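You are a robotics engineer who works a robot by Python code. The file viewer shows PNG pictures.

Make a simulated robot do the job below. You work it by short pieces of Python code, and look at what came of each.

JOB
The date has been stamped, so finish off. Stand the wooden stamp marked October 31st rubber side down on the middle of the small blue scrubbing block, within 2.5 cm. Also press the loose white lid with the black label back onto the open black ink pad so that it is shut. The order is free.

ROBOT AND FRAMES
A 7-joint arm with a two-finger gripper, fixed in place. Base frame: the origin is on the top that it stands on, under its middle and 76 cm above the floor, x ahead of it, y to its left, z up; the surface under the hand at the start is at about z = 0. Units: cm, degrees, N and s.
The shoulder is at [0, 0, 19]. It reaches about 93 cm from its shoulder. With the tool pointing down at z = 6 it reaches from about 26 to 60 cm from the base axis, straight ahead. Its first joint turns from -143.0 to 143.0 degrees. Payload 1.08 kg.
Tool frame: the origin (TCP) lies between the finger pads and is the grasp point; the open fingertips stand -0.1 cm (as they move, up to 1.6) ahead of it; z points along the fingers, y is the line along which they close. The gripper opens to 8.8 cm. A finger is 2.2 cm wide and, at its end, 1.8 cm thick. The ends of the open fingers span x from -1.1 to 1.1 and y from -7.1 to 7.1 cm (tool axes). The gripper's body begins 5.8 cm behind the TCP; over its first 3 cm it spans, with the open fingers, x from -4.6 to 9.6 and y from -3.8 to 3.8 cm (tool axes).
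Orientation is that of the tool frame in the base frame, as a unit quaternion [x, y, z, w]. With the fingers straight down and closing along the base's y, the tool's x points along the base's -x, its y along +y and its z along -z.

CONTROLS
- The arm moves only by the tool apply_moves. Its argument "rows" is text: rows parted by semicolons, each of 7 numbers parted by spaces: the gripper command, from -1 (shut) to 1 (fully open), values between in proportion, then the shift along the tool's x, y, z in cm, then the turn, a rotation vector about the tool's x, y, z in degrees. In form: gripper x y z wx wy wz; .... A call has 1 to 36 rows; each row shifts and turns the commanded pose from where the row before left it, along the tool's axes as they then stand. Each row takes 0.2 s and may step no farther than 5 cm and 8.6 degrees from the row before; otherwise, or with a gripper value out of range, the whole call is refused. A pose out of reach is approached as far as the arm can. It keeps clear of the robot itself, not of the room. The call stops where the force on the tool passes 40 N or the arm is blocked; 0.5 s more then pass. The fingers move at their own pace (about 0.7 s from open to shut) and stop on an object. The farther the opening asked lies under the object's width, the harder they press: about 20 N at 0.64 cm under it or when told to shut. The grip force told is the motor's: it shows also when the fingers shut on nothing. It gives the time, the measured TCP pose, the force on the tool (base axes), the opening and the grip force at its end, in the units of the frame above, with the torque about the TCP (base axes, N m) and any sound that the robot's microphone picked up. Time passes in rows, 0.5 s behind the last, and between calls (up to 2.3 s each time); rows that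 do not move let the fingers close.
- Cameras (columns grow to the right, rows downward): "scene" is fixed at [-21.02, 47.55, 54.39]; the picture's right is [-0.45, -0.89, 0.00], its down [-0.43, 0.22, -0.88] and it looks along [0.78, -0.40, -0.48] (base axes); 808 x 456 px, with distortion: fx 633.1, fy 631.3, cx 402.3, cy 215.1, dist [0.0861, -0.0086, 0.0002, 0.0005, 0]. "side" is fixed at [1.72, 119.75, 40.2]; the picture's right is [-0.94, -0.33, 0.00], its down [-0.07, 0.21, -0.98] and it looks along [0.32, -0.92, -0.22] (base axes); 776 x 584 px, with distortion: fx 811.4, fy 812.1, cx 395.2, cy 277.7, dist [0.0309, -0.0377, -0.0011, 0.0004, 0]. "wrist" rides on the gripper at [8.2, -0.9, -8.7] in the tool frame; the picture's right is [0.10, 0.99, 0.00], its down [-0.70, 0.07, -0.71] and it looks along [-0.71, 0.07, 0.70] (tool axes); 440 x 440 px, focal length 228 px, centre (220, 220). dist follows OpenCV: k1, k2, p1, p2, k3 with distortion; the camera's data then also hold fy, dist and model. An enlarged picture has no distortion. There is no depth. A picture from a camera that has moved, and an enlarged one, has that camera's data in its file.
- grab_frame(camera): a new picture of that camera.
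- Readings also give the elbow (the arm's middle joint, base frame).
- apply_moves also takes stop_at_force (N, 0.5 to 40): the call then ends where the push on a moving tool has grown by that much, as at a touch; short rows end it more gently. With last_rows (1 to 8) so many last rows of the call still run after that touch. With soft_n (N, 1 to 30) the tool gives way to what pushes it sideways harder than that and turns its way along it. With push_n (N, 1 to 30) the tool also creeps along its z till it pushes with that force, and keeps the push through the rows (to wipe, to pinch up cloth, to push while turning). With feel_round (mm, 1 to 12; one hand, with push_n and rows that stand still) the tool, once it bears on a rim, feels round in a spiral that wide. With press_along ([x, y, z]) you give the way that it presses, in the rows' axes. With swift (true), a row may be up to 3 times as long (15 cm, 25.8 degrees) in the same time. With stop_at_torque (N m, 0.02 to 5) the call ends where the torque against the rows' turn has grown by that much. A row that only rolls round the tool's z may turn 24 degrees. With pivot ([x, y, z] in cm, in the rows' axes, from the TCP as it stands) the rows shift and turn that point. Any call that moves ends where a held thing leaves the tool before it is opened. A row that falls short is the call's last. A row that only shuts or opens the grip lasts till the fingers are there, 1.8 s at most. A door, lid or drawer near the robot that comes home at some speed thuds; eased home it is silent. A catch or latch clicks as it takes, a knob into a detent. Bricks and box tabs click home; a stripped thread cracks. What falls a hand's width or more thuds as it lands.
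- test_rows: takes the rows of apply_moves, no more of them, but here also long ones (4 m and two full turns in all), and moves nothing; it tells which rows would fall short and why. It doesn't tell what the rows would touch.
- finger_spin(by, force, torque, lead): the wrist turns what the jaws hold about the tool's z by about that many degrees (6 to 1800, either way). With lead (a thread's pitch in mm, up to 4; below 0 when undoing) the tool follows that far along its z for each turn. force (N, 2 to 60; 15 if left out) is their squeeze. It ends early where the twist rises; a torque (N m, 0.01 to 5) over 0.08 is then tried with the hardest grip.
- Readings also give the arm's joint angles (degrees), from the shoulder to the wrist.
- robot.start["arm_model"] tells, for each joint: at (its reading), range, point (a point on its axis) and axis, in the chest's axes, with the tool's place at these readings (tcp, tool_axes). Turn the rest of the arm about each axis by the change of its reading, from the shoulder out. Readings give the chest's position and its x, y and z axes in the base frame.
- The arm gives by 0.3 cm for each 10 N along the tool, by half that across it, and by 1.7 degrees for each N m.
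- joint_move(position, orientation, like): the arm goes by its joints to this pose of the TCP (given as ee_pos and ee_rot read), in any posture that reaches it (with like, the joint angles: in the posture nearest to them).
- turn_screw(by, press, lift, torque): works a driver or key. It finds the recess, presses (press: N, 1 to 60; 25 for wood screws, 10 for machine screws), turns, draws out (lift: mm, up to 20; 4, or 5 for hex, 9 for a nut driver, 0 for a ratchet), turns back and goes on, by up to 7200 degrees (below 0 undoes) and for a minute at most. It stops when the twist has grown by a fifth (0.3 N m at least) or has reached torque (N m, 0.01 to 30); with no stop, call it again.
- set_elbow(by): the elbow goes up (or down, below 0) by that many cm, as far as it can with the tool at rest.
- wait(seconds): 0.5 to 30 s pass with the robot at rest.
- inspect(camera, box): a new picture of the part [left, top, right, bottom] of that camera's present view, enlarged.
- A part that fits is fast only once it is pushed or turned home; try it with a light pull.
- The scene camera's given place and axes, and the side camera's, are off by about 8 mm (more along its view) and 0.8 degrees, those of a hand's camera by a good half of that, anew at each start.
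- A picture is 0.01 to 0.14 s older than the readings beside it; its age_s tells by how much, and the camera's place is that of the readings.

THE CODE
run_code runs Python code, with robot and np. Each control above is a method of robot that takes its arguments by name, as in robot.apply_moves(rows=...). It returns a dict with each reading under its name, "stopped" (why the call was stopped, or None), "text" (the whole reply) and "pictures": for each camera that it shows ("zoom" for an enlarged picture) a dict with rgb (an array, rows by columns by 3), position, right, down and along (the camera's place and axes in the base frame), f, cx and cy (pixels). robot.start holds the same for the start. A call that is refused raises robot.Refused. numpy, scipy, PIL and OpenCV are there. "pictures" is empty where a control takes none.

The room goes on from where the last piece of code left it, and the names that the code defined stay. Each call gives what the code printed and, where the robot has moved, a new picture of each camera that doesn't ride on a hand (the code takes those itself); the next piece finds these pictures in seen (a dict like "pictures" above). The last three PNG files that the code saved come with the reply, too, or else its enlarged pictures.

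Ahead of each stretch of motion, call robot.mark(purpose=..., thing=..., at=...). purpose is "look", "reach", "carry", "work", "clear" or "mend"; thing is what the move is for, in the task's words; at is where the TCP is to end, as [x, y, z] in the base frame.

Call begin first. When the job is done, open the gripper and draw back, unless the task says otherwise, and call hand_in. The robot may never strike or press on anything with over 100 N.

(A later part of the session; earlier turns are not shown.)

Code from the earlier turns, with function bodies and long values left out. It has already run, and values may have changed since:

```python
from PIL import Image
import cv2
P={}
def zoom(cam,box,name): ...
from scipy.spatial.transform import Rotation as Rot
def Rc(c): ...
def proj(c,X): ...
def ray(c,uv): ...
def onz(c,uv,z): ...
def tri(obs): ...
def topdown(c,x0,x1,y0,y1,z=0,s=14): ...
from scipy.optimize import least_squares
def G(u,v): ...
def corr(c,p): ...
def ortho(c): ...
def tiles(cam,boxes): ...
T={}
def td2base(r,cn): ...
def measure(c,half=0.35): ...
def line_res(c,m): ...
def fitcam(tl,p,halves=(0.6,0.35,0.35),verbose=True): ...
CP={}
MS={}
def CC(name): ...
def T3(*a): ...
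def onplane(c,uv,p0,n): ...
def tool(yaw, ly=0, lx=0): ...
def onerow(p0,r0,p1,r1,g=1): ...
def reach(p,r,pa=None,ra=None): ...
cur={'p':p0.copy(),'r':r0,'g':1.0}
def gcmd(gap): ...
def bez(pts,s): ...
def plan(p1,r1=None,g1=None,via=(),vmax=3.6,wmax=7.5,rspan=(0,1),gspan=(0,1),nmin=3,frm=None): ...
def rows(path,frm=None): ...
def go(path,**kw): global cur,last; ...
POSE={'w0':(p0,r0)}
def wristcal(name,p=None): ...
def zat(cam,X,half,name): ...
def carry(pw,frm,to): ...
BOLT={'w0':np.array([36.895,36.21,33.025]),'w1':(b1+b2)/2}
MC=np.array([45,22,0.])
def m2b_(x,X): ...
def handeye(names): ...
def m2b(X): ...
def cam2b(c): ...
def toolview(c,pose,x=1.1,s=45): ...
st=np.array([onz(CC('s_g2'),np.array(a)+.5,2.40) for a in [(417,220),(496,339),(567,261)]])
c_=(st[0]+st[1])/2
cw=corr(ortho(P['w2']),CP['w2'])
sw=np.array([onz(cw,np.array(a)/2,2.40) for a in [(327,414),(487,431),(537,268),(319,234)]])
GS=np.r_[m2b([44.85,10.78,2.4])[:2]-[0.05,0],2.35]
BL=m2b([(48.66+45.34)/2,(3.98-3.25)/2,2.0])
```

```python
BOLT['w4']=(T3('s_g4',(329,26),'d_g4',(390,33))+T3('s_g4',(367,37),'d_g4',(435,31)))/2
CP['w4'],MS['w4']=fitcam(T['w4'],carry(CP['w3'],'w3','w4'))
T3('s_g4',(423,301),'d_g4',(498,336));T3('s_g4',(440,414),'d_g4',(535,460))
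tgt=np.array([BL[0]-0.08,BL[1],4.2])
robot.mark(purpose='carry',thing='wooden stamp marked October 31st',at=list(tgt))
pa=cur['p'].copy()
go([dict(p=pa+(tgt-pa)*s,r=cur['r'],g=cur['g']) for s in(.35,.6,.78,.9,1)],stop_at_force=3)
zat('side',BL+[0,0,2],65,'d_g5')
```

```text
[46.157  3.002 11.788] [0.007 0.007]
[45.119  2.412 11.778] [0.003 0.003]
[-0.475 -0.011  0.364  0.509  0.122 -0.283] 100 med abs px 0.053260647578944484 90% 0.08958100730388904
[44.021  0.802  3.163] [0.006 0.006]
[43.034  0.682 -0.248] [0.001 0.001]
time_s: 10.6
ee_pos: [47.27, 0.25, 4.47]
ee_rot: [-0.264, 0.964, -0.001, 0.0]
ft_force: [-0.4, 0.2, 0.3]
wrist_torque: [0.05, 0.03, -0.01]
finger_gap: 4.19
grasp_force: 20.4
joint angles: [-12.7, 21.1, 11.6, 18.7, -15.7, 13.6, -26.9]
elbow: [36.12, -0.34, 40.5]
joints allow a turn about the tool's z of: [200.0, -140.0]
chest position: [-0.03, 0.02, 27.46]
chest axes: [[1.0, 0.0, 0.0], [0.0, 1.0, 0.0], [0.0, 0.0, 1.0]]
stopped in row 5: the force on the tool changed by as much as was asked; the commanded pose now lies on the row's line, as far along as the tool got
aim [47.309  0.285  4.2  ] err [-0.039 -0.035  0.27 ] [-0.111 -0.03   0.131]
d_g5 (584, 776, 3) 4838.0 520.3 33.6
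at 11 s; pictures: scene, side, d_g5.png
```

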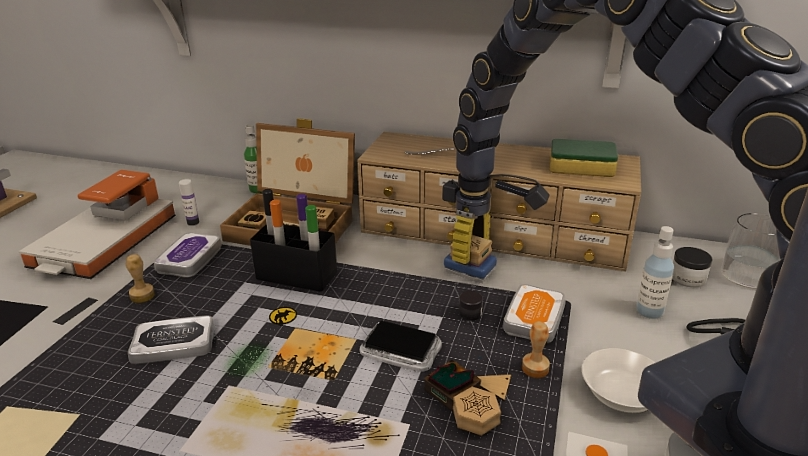

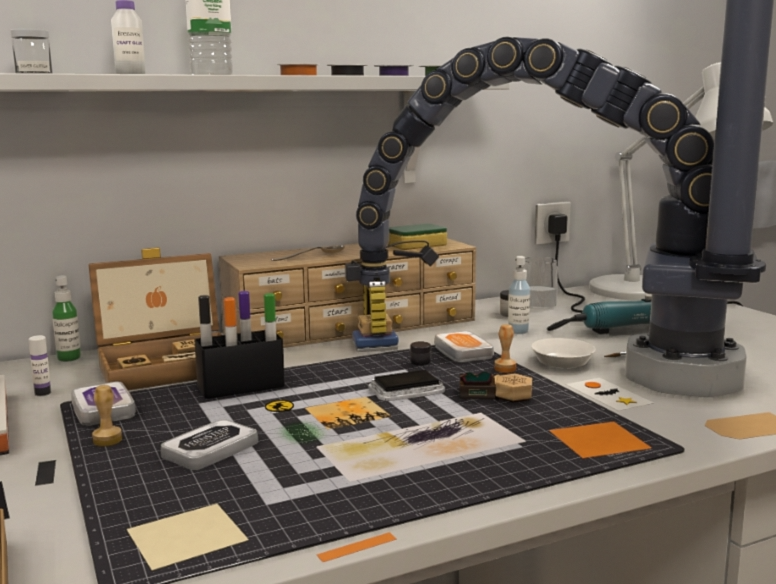

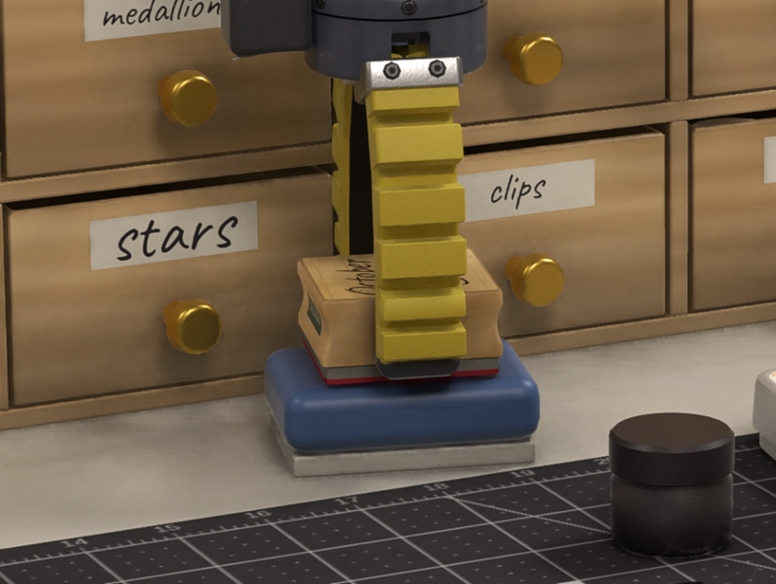

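```python
cur['p']=np.array([47.32,0.285,4.47]);cur['r']=tool(30.5)
HX=handeye(['w0','w1','w2','w3','w4'])
zoom('scene',[410,300,600,440],'s_peg');zoom('side',[440,310,570,410],'d_peg')
zoom('scene',[470,160,570,215],'s_cam');zoom('side',[375,225,455,285],'d_cam')
Image.fromarray(np.vstack([P['s_cam']['rgb'][:,:776],P['d_cam']['rgb']])).save('a.png')
Image.fromarray(P['s_peg']['rgb']).save('b.png');Image.fromarray(P['d_peg']['rgb']).save('c.png')
```

```text
[ 0.397  0.086  0.194  0.056  0.719  0.16  -0.028 -0.708 -0.45  -0.158
  0.136  2.699 -6.894]
[-0.657 -1.591  0.311  0.729  0.761  0.828  2.392 -2.365  4.25  -0.958
  1.675  0.514 -0.065 -0.69  -0.089  2.094  0.793 -0.827 -0.094  0.495
 -0.198  0.032 -0.744 -0.786 -1.29   1.197  0.847 -0.864 -0.358  0.838
 -0.01   0.099  0.879  0.197  1.443  0.754  0.964 -0.462 -1.15   0.41
  0.297 -0.915 -1.383 -0.067 -5.036  0.533 -0.093 -2.359 -1.125 -0.396
  0.339 -0.764 -0.071 -1.118]
s_peg (455, 808, 3) 2076.6 70.5 -276.6
d_peg (584, 776, 3) 4739.9 -252.6 -188.4
s_cam (455, 808, 3) 5163.7 -551.4 453.0
d_cam (584, 776, 3) 7871.4 195.5 511.9
at 11 s; pictures: a.png, b.png, c.png
```

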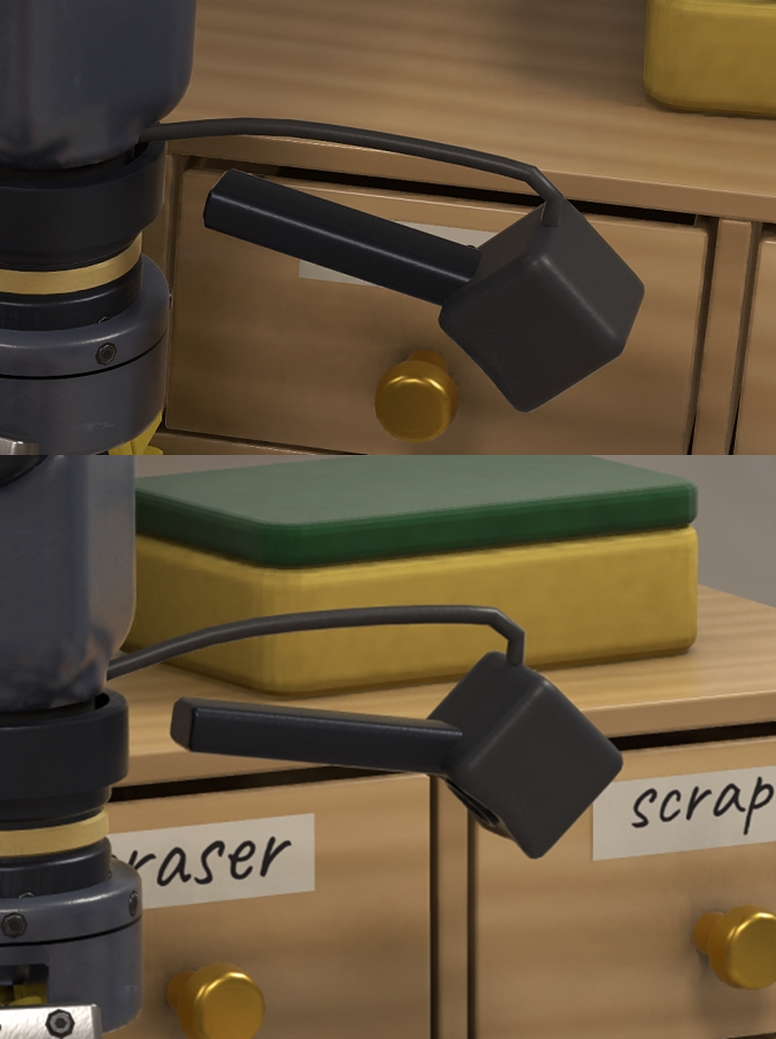

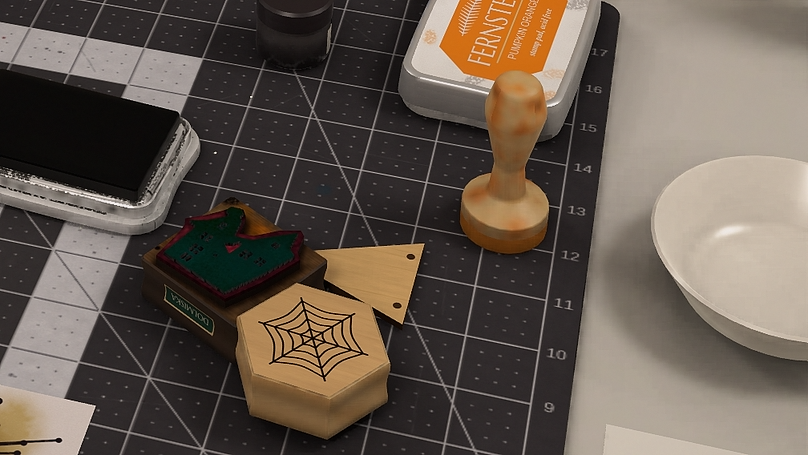

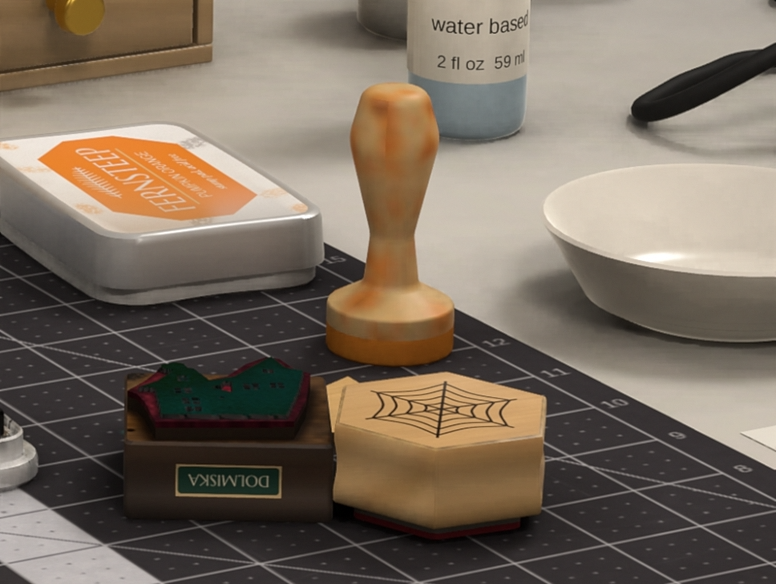

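```python
def handeye(names):
    def f(x):
        out=[];Rz=Rot.from_euler('z',x[3],degrees=True)
        for k in names:
            c=T[k][0];cm=corr(c,CP[k]);p,r=POSE[k]
            out+=list((m2b_(x,cm['position'])-(c['position']+r.apply(x[5:8])))/0.04)
            Ra=Rz*Rot.from_rotvec(np.radians(CP[k][3:]));Rb=Rot.from_rotvec(r.apply(np.radians(x[8:11])))
            out+=list(np.degrees((Ra*Rb.inv()).as_rotvec())/0.1)
            if k in BOLT:
                e=(r.inv().apply(m2b_(x,BOLT[k])-p)-[0,x[11],x[12]])/0.05
                out+=list(e if k in('w1','w2','w3') else e[:1])
        out+=list(x[5:8]/0.3)+list(x[8:11]/0.4)+[(x[2]-0.27)/0.1,(x[4]-0.79)/1]
        out.append((m2b_(x,[35.8,33.59,28])[1]-33.81)/0.08)
        return np.array(out)
    r=least_squares(f,np.zeros(13));print(r.x);print(np.round(r.fun,1));return r.x
HX=handeye(['w0','w1','w2','w3','w4'])
peg=m2b(T3('s_peg',(517,80),'d_peg',(395,88)));print('peg',peg)
pn=(np.array(last['ee_pos']),Rot.from_quat(last['ee_rot']))
CAMC=[pn[1].inv().apply(m2b(T3('s_cam',a,'d_cam',(b[0],b[1]-455)))-pn[0]) for a,b in[((523,411),(536,858)),((620,345),(622,760)),((538,258),(531,675)),((440,318),(450,770))]];print(CAMC)
# lid label octagon, from the three views
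def fitlabel(name,z,c=None,ctr=(50.9,43.3)):
    s=60;im=topdown(c or CC(name),ctr[0]-6,ctr[0]+6,ctr[1]-6,ctr[1]+6,z,s).mean(2).astype(np.float32)
    return im
def topdown(c,x0,x1,y0,y1,z=0,s=14):
    xs=x1-np.arange(round((x1-x0)*s))/s;ys=y1-np.arange(round((y1-y0)*s))/s
    X,Y=np.meshgrid(xs,ys,indexing='ij')
    uv=(proj(c,np.stack([X,Y,np.full_like(X,z)],-1))-.5).astype(np.float32)
    return cv2.remap(c['rgb'],uv[...,0],uv[...,1],cv2.INTER_CUBIC)
zoom('scene',[110,295,245,371],'s_lid');zoom('side',[150,400,280,490],'d_lid')
for z in(1.35,1.40,1.45):
  for n in('s_lid','d_lid','w_lid'):
    im=fitlabel(n,z);m=(im<125).astype(np.uint8)
    cs,_=cv2.findContours(m,cv2.RETR_LIST,cv2.CHAIN_APPROX_NONE)
    cs=[c for c in cs if 20<cv2.contourArea(c)/3600<36 and cv2.pointPolygonTest(c,(360,360),False)>0]
    for c in cs:
        M=cv2.moments(c);a=0.5*np.degrees(np.arctan2(2*M['mu11'],M['mu20']-M['mu02']))
        print(z,n,round(56.9-M['m01']/M['m00']/60,3),round(49.3-M['m10']/M['m00']/60,3),round(90-a,2),round(M['m00']/3600,2))
```

```text
[ 0.389  0.072  0.191  0.091  0.809  0.182 -0.051 -0.721 -0.45  -0.158
  0.101  2.715 -6.913]
[-0.8 -1.4  0.7  0.7  0.8  0.8 -1.9 -1.1  1.8  0.5 -0.1 -0.7 -0.1 -1.6
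 -1.5  1.  -0.1  0.5 -0.3  0.  -0.7 -0.8  0.6  1.1 -0.6 -0.8 -0.4  0.7
 -0.   0.1  0.9 -0.7  0.4 -0.5  1.3 -0.7 -1.2  0.4  0.3 -0.9  1.5  0.6
 -0.2 -2.4 -1.1 -0.4  0.3 -0.8  0.  -0.9]
[24.599  5.745  6.776] [0.017 0.017]
peg [24.848  5.653  7.021]
[39.159 -4.392 12.522] [0.002 0.002]
[37.947 -5.28  14.088] [0.009 0.009]
[39.182 -4.357 15.513] [0.11 0.11]
[40.298 -3.357 14.088] [0.053 0.053]
[array([ 9.095, -0.203, -8.339]), array([10.604, -0.356, -9.917]), array([  9.059,  -0.191, -11.354]), array([ 7.577,  0.109, -9.919])]
s_lid (455, 808, 3) 3787.2 1728.7 -470.6
d_lid (584, 776, 3) 4858.2 1464.5 -707.6
1.35 s_lid 50.872 43.387 71.2 27.3
1.35 d_lid 50.949 43.354 71.76 28.43
1.4 s_lid 50.804 43.391 71.2 27.25
1.4 d_lid 50.884 43.452 71.74 28.36
1.45 s_lid 50.736 43.394 71.21 27.2
1.45 d_lid 50.82 43.551 71.76 28.28
at 11 s; pictures: s_lid.png, d_lid.png
```

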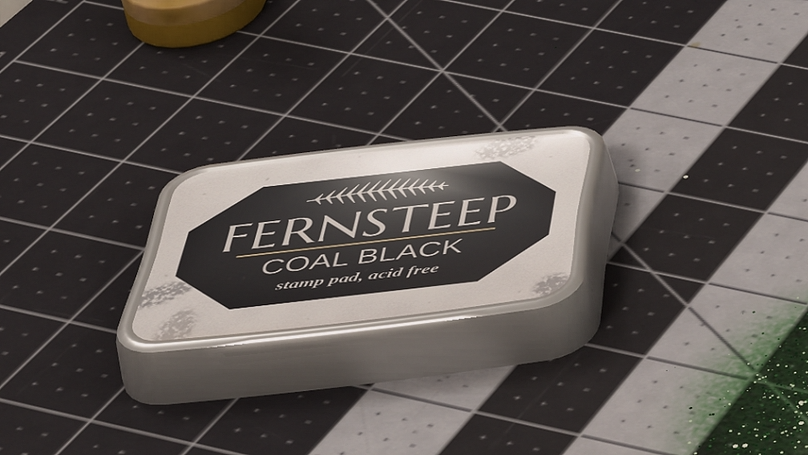

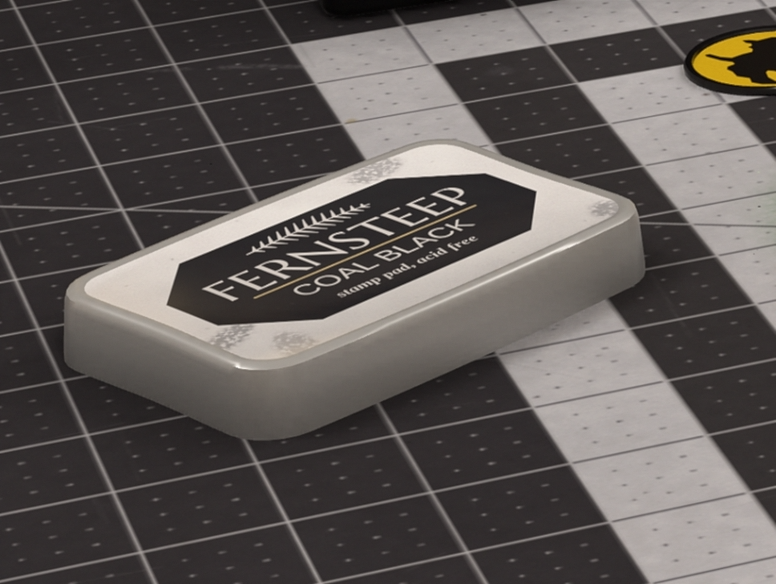

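```python
def objview(c,ctr,yaw,z,s=50,R=None,grid=True,gam=0.6):
    a=(np.arange(12*s)-6*s)/s;b=(4.5*s-np.arange(9*s))/s;B,A=np.meshgrid(b,a,indexing='ij')
    R=R if R is not None else Rot.from_euler('z',yaw,degrees=True)
    X=R.apply(np.stack([A,B,np.full_like(A,z)],-1).reshape(-1,3)).reshape(*A.shape,3)+np.r_[ctr,0][:3]
    uv=(proj(c,X)-.5).astype(np.float32);im=cv2.remap(c['rgb'],uv[...,0],uv[...,1],cv2.INTER_CUBIC)
    return (255*(im/255.)**gam).astype(np.uint8)
def rrect(L,W,r,n=8):
    pts=[]
    for k,(sx,sy) in enumerate([(1,1),(-1,1),(-1,-1),(1,-1)]):
        for t in np.linspace(0,np.pi/2,n)+k*np.pi/2: pts.append([sx*(L/2-r)+r*np.cos(t),sy*(W/2-r)+r*np.sin(t)])
    return np.array(pts)
def drawrr(im,L,W,r,s=50,col=(255,0,0)):
    p=rrect(L,W,r);q=np.stack([6*s+p[:,0]*s,4.5*s-p[:,1]*s],1)
    cv2.polylines(im,[np.round(q*16).astype(np.int32)],True,col,1,cv2.LINE_AA,4);return im
LIDM=(np.array([50.85,43.4]),71.6);PADM=(np.array([35.70,18.19]),41.2)
ims=[[drawrr(drawrr(objview(CC(n),*LIDM,z),9.7,6.7,1.0),7.75,4.3,0.01,col=(0,255,0)) for n in('s_lid','d_lid','w_lid')] for z in(1.39,0)]
Image.fromarray(np.vstack([np.hstack(r) for r in ims])).save('a.png')
ims=[[drawrr(drawrr(objview(CC(n),*PADM,z),9.7,6.7,1.0),7.7,4.7,0.1,col=(0,255,0)) for n in('s_pad','d_pad','w_pad')] for z in(1.6,0.95,0)]
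Image.fromarray(np.vstack([np.hstack(r) for r in ims])).save('b.png')
```

```text
at 11 s; pictures: a.png, b.png
```

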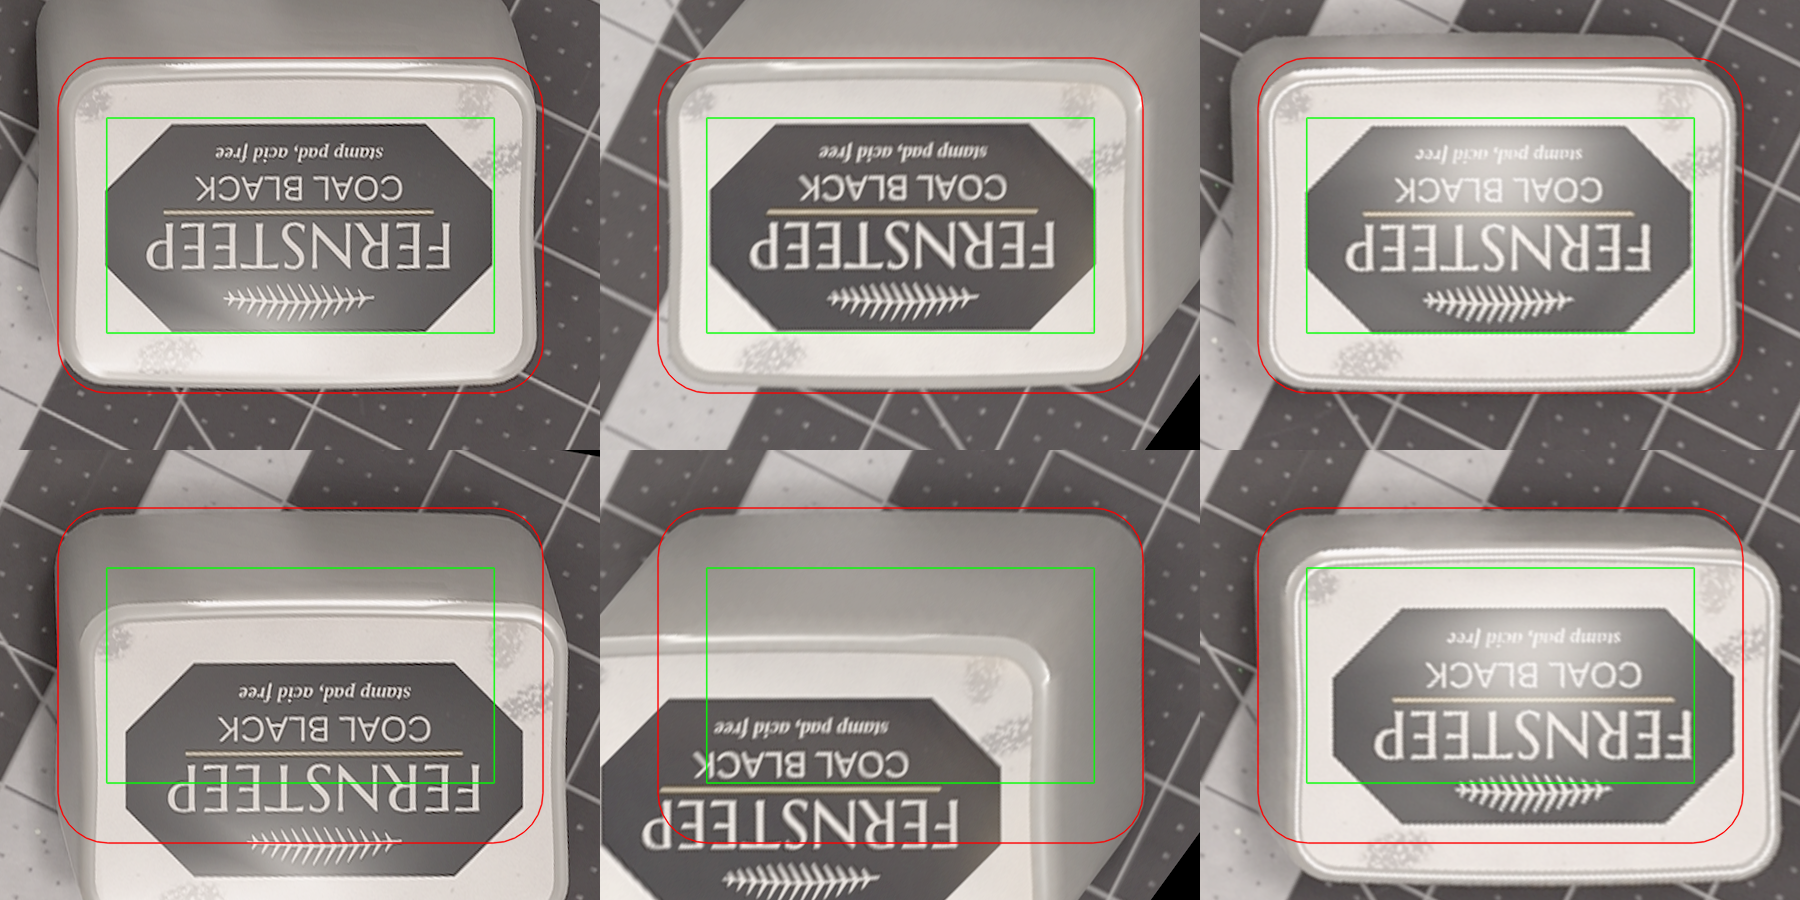

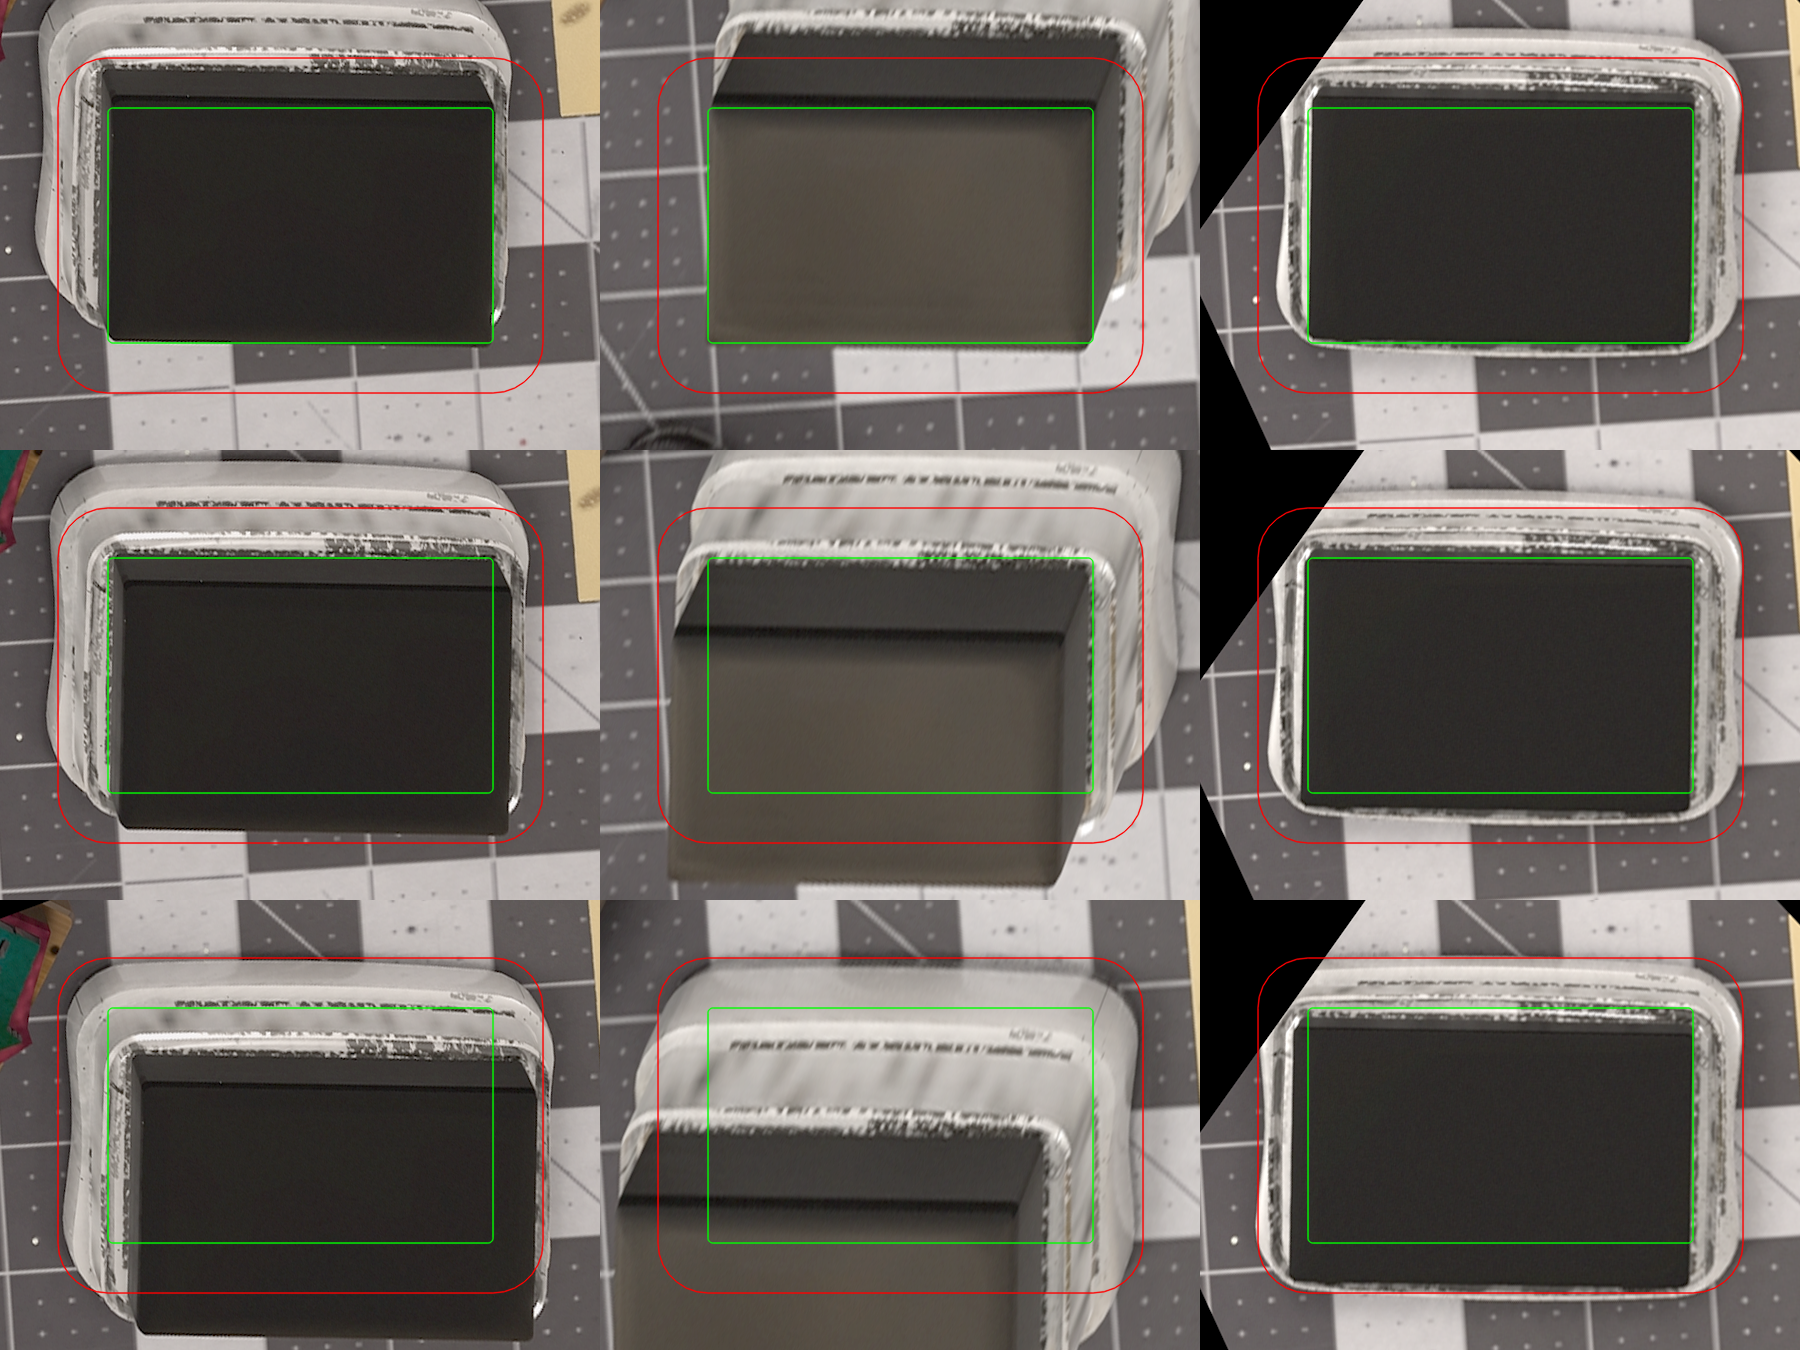

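```python
LIDM=(np.array([50.907,43.381]),71.6);PADM=(np.array([35.675,18.25]),40.4)
LID=m2b(np.r_[LIDM[0],1.4]);LY=LIDM[1]+HX[3];PAD=m2b(np.r_[PADM[0],1.6]);PY=PADM[1]+HX[3];print(LID,LY,PAD,PY)
p,r=POSE['w3']
for uv in[(515,450),(470,435),(561,430),(478,447),(553,444)]:
    print(r.inv().apply(onplane(cam2b(CC('d_g3')),uv,p+r.apply([0,4.2,0]),r.apply([0,1,0]))-p))
dL=np.array([np.cos(np.radians(LY)),np.sin(np.radians(LY)),0])
GL=LID+0.6*dL;GL[2]=1.8
for ly in(25,26,27,28,29): print(ly,reach(GL,tool(LY,-ly),cur['p'],cur['r']))
```

```text
[51.309 43.635  1.602] 71.69070137951296 [35.994 18.277  1.804] 40.49070137951296
[-0.002  4.2    1.349]
[-1.124  4.2    0.855]
[1.161 4.2   0.951]
[-0.928  4.2    1.18 ]
[0.956 4.2   1.29 ]
25 would fall short: row 1 (row 1: joint 2 at its end (1 is at the shoulder); short by 1.3 cm and 1.0 degrees; no clear posture reaches the last pose from here; it does with the tool turned by [-4.0, -13.0, -6.0] degrees about the base axes)
26 would fall short: row 1 (row 1: joint 2 at its end (1 is at the shoulder); short by 0.9 cm and 1.0 degrees; no clear posture reaches the last pose from here; it does with the tool turned by [-4.0, -13.0, -7.0] degrees about the base axes)
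27 would fall short: row 1 (row 1: joint 2 at its end (1 is at the shoulder); short by 0.5 cm and 0.0 degrees; no clear posture reaches the last pose from here; it does with the tool turned by [-4.0, -13.0, -7.0] degrees about the base axes)
28 every row is in reach
29 every row is in reach
at 11 s; pictures: scene, side
```

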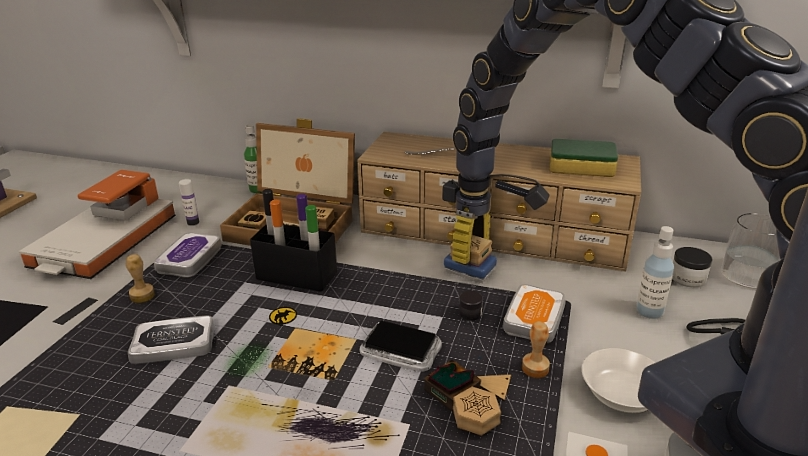

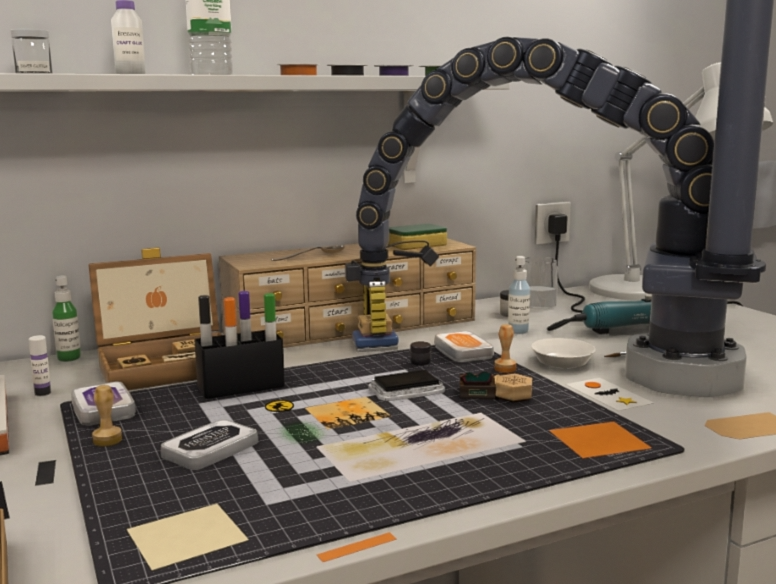

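```python
LEAN=29;RL=tool(LY,-LEAN)
GL=LID+0.35*dL;GL[2]=1.85
HL=GL-RL.apply([0,0,1])*1.5+[0,0,2.2]
g_rel=gcmd(5.3)
a=[dict(p=cur['p'],r=cur['r'],g=g_rel)]
up=[dict(p=cur['p']+[-dx,dx,dz],r=cur['r'],g=g_rel) for dx,dz in((0,.4),(0,1.4),(0.05,2.6),(0.2,3.6))]
b=plan(HL,RL,gcmd(7.4),via=[[45.5,2.5,15],[36,18,17],HL+[-5,-6,7]],rspan=(.1,.9),gspan=(.4,1),vmax=4.7,wmax=8,frm=up[-1])
for q in b: print(q['p'],round(q['g'],2))
t=robot.test_rows(rows=rows(a+up+b+[dict(p=GL,r=RL,g=0)]))['text'];print(t)
if t.startswith('every'):
    robot.mark(purpose='clear',thing='wooden stamp marked October 31st',at=list(up[-1]['p']))
    go(a+up)
    robot.mark(purpose='reach',thing='white lid with the black label',at=list(HL))
    go(b)
    wristcal('w5')
    zat('scene',LID+[0,0,2.5],100,'s_g5');zat('side',LID+[0,0,2.5],90,'d_g5')
```

```text
[47.078  0.538  8.24 ] 0.2
[46.935  0.73   8.731] 0.2
[46.644  1.158  9.492] 0.2
[46.162  1.958 10.442] 0.2
[45.479  3.275 11.476] 0.2
[44.647  5.23  12.478] 0.2
[43.78   7.885 13.327] 0.2
[43.038 11.221 13.92 ] 0.68
[42.591 15.132 14.176] 0.68
[42.567 19.429 14.055] 0.68
[43.022 23.868 13.557] 0.68
[43.92  28.185 12.724] 0.68
[45.143 32.135 11.635] 0.68
[46.522 35.53  10.392] 0.68
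[47.882 38.265  9.108] 0.68
[49.079 40.318  7.892] 0.68
[50.024 41.744  6.843] 0.68
[50.684 42.643  6.038] 0.68
[51.066 43.126  5.534] 0.68
[51.191 43.277  5.362] 0.68
every row is in reach
time_s: 12.2
ee_pos: [47.14, 0.47, 8.01]
ee_rot: [-0.264, 0.964, -0.001, 0.0]
ft_force: [0.1, 0.4, -1.0]
wrist_torque: [0.0, 0.04, 0.0]
finger_gap: 5.47
grasp_force: 3.4
joint angles: [-11.8, 19.3, 10.8, 19.3, -16.4, 14.8, -25.5]
elbow: [35.76, -0.43, 43.63]
joints allow a turn about the tool's z of: [200.0, -140.0]
chest position: [-0.03, 0.02, 27.46]
chest axes: [[1.0, 0.0, 0.0], [0.0, 1.0, 0.0], [0.0, 0.0, 1.0]]
aim [47.12   0.485  8.07 ] err [ 0.02  -0.015 -0.06 ] [-0.111 -0.03   0.131]
time_s: 16.7
ee_pos: [51.2, 43.29, 5.27]
ee_rot: [-0.566, 0.785, 0.147, 0.203]
ft_force: [0.4, 0.7, -0.1]
wrist_torque: [0.04, -0.01, -0.02]
finger_gap: 7.47
grasp_force: 1.8
joint angles: [-51.0, 32.8, 11.5, 0.7, 26.4, 19.9, -52.3]
elbow: [32.64, 24.52, 29.41]
joints allow a turn about the tool's z of: [220.0, -120.0]
chest position: [-0.03, 0.02, 27.46]
chest axes: [[1.0, 0.0, 0.0], [0.0, 1.0, 0.0], [0.0, 0.0, 1.0]]
aim [51.191 43.277  5.362] err [ 0.009  0.013 -0.092] [ 0.055  0.042 -0.091]
s_g5 (455, 808, 3) 2553.1 1305.0 -158.0
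d_g5 (584, 776, 3) 3490.1 1191.2 -297.7
at 17 s; pictures: scene, side, w.png, s_g5.png, d_g5.png
```

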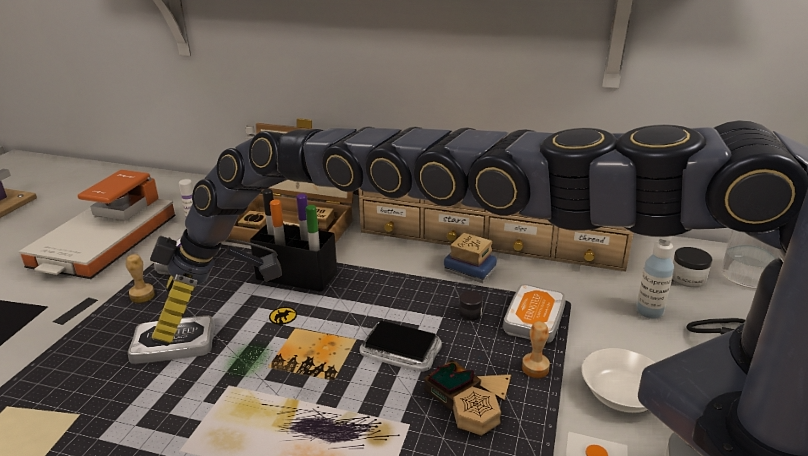

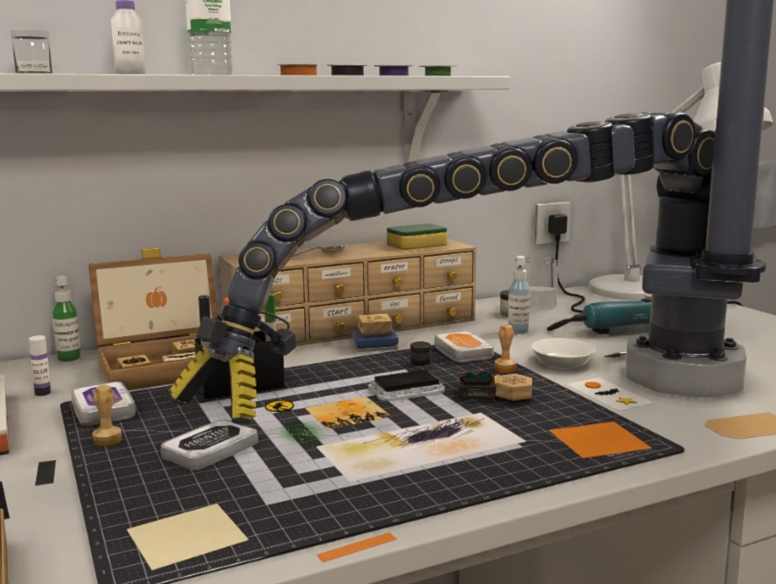

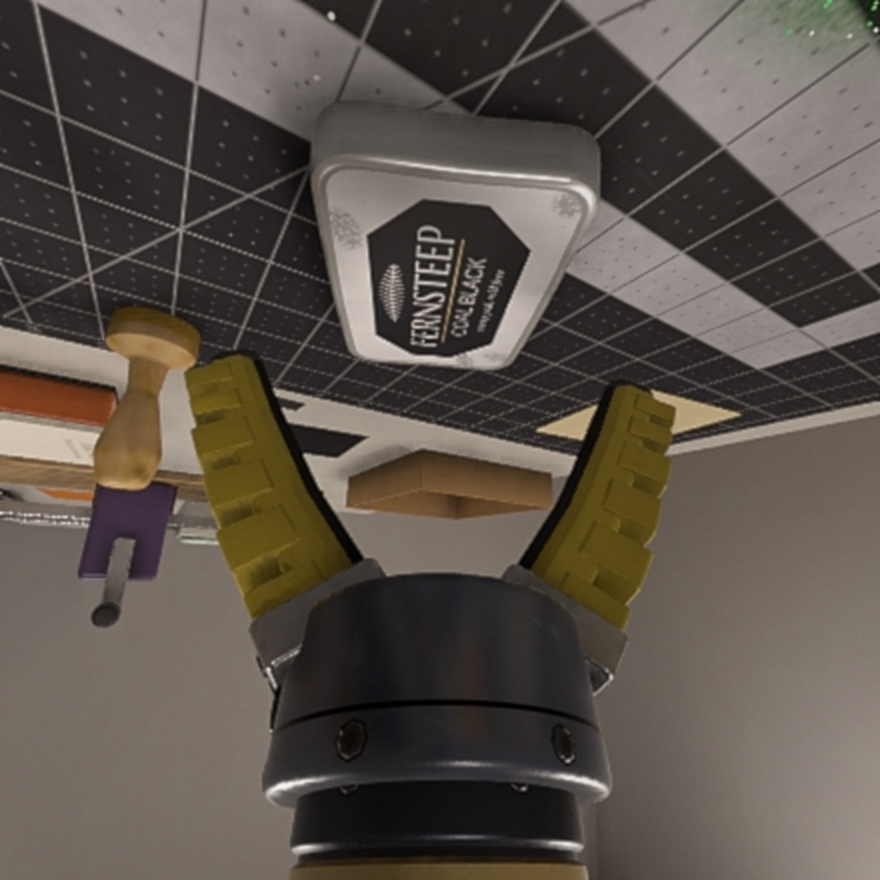

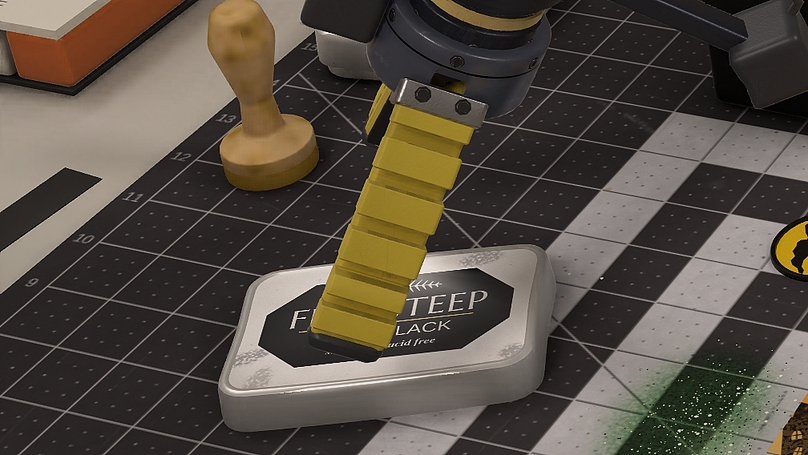

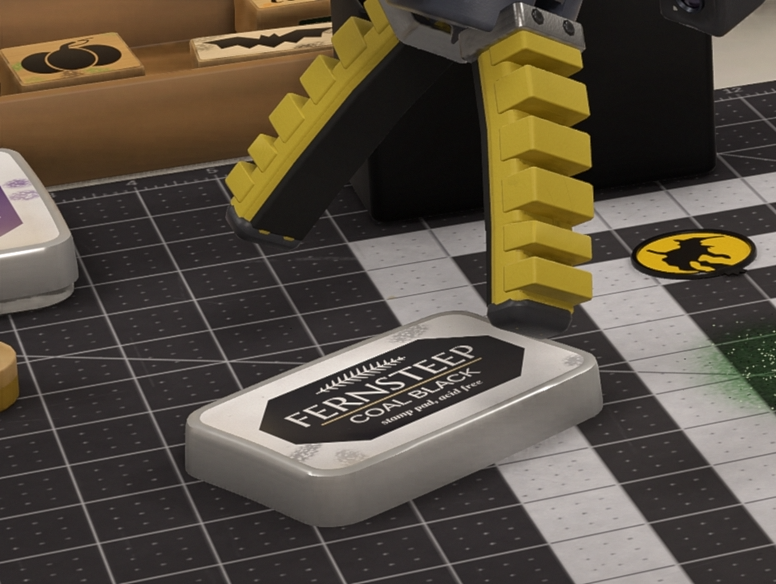

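```python
def b2m(X): return Rot.from_euler('z',-HX[3],degrees=True).apply(np.asarray(X,float)-MC-HX[:3])/(1+HX[4]/100)+MC
def wguess(k):
    c=T[k][0];p,r=POSE[k]
    return np.r_[b2m(c['position']+r.apply(HX[5:8]))-c['position'],r.apply(HX[8:11])-[0,0,HX[3]]]
print(wguess('w5'));CP['w5'],MS['w5']=fitcam(T['w5'],wguess('w5'))
BOLT['w5']=(T3('s_g5',(422,94),'d_g5',(538,18))+T3('s_g5',(462,107),'d_g5',(568,27)))/2
print(POSE['w5'][1].inv().apply(m2b(BOLT['w5'])-POSE['w5'][0]))
z=zoom('wrist',[130,30,330,230],'w_l5');cw=corr(ortho(z),CP['w5'])
ims=[drawrr(drawrr(objview(c,*LIDM,1.4),9.55,6.5,1.0),7.7,4.15,0.01,col=(0,255,0)) for c in(CC('s_g5'),CC('d_g5'),cw)]
Image.fromarray(np.hstack(ims)).save('a.png')
z=zoom('wrist',[80,110,360,330],'w_f5')
Image.fromarray(toolview(cam2b(corr(ortho(z),CP['w5'])),POSE['w5'])).save('b.png')
print('tip +y');T3('s_g5',(308,338),'d_g5',(512,310));T3('s_g5',(378,358),'d_g5',(570,326))
```

```text
[-0.509 -0.653  0.277  0.29   0.37   0.039]
[-0.51  -0.661  0.361  0.361  0.445  0.174] 169 med abs px 0.03973427089140359 90% 0.14584122599076757
[47.329 41.22  11.358] [0.028 0.028]
[47.003 40.228 10.806] [0.009 0.009]
[-0.006  2.738 -6.962]
w_l5 (440, 440, 3) 501.1 198.0 418.0
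w_f5 (440, 440, 3) 357.9 220.0 220.0
tip +y
[45.741 45.871  5.209] [0.001 0.001]
[45.112 44.159  4.202] [0.025 0.025]
at 17 s; pictures: a.png, w_f5.png, b.png
```

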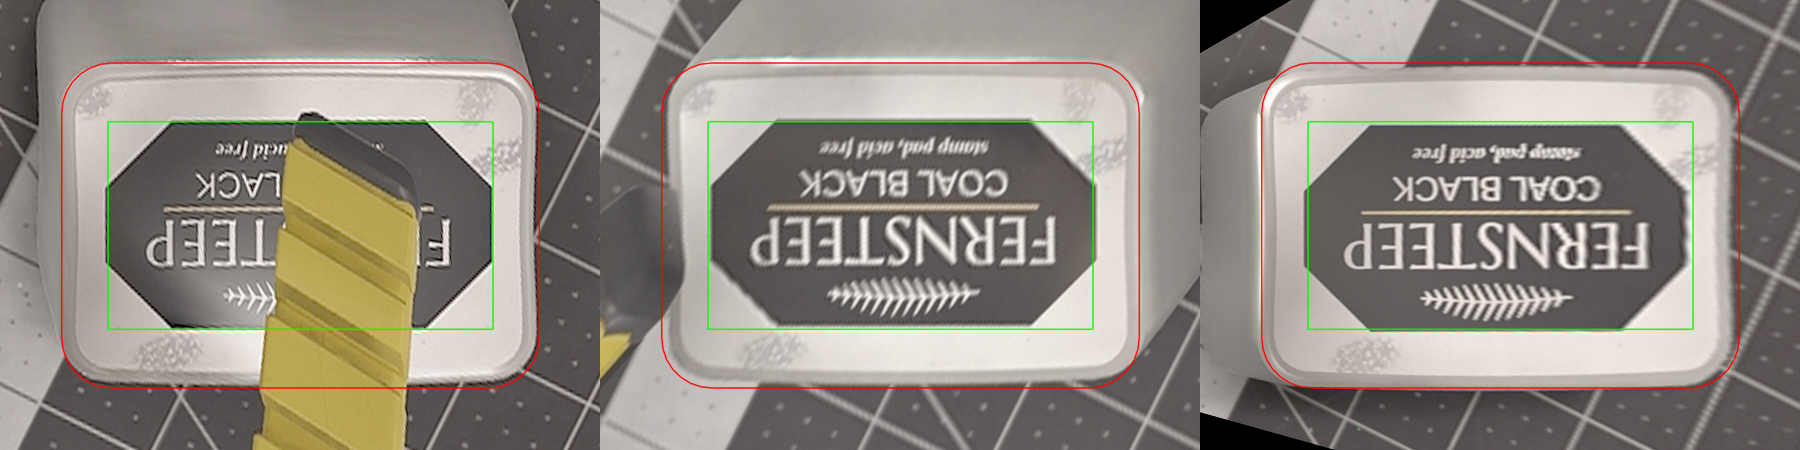

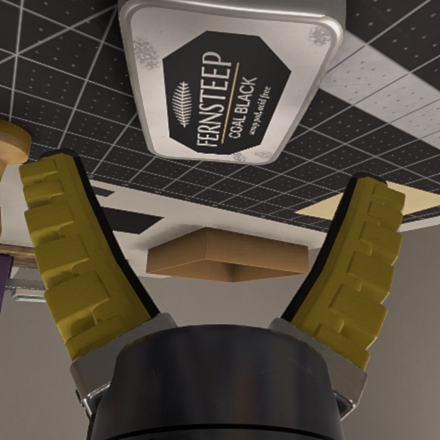

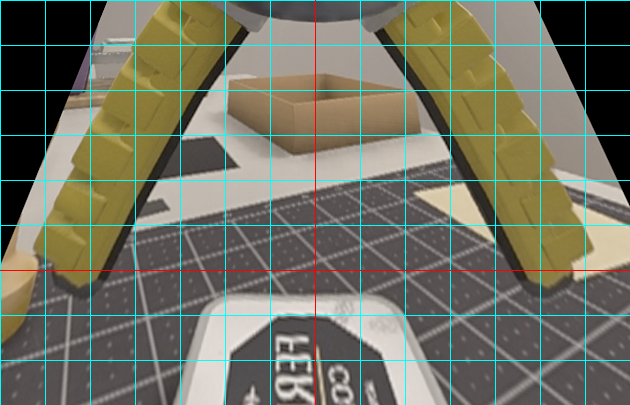

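```python
GL[2]=1.88
robot.mark(purpose='reach',thing='white lid with the black label',at=list(GL))
go(plan(GL,RL,vmax=1.3))
ref=P['d_g5']['rgb'][400:540,180:420].astype(float)
zat('side',LID+[0,0,2.5],90,'d_g6');chg=np.abs(P['d_g6']['rgb'][440:540,250:420].astype(float)-P['d_g5']['rgb'][440:540,250:420]).mean();print('change',chg)
if not last['stopped'] and np.linalg.norm(np.array(last['ee_pos'])-GL)<0.25 and chg<12:
    go([dict(p=cur['p'],r=cur['r'],g=gcmd(4.8))])
wristcal('w6')
zat('scene',LID+[0,0,1.5],75,'s_g6');zat('side',LID+[0,0,1.5],70,'d_g6')
```

```text
time_s: 17.8
ee_pos: [51.48, 43.96, 1.9]
ee_rot: [-0.565, 0.786, 0.146, 0.203]
ft_force: [-0.4, -1.2, -0.2]
wrist_torque: [0.02, 0.03, -0.04]
finger_gap: 7.47
grasp_force: 1.9
joint angles: [-39.7, 35.4, 3.5, -1.6, 22.8, 19.7, -46.4]
elbow: [33.29, 23.58, 25.68]
joints allow a turn about the tool's z of: [210.0, -130.0]
chest position: [-0.03, 0.02, 27.46]
chest axes: [[1.0, 0.0, 0.0], [0.0, 1.0, 0.0], [0.0, 0.0, 1.0]]
aim [51.419 43.967  1.88 ] err [ 0.061 -0.007  0.02 ] [-0.028  0.017 -0.27 ]
d_g6 (584, 776, 3) 3490.1 1191.2 -297.7
change 8.268490196078432
time_s: 18.6
ee_pos: [51.61, 43.93, 1.96]
ee_rot: [-0.566, 0.786, 0.146, 0.204]
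ft_force: [0.9, -0.4, 2.3]
mean force: [0.13, -0.13, 0.71]
wrist_torque: [0.01, -0.03, -0.03]
finger_gap: 5.85
grasp_force: 20.2
joint angles: [-39.7, 35.1, 3.5, -1.2, 23.0, 19.3, -46.8]
elbow: [33.53, 24.12, 25.62]
joints allow a turn about the tool's z of: [210.0, -130.0]
chest position: [-0.03, 0.02, 27.46]
chest axes: [[1.0, 0.0, 0.0], [0.0, 1.0, 0.0], [0.0, 0.0, 1.0]]
aim [51.419 43.967  1.88 ] err [ 0.191 -0.037  0.08 ] [ 0.013 -0.09  -0.196]
s_g6 (455, 808, 3) 3426.3 1610.2 -324.3
d_g6 (584, 776, 3) 4475.3 1412.7 -507.9
at 19 s; pictures: scene, side, w.png, s_g6.png, d_g6.png
```

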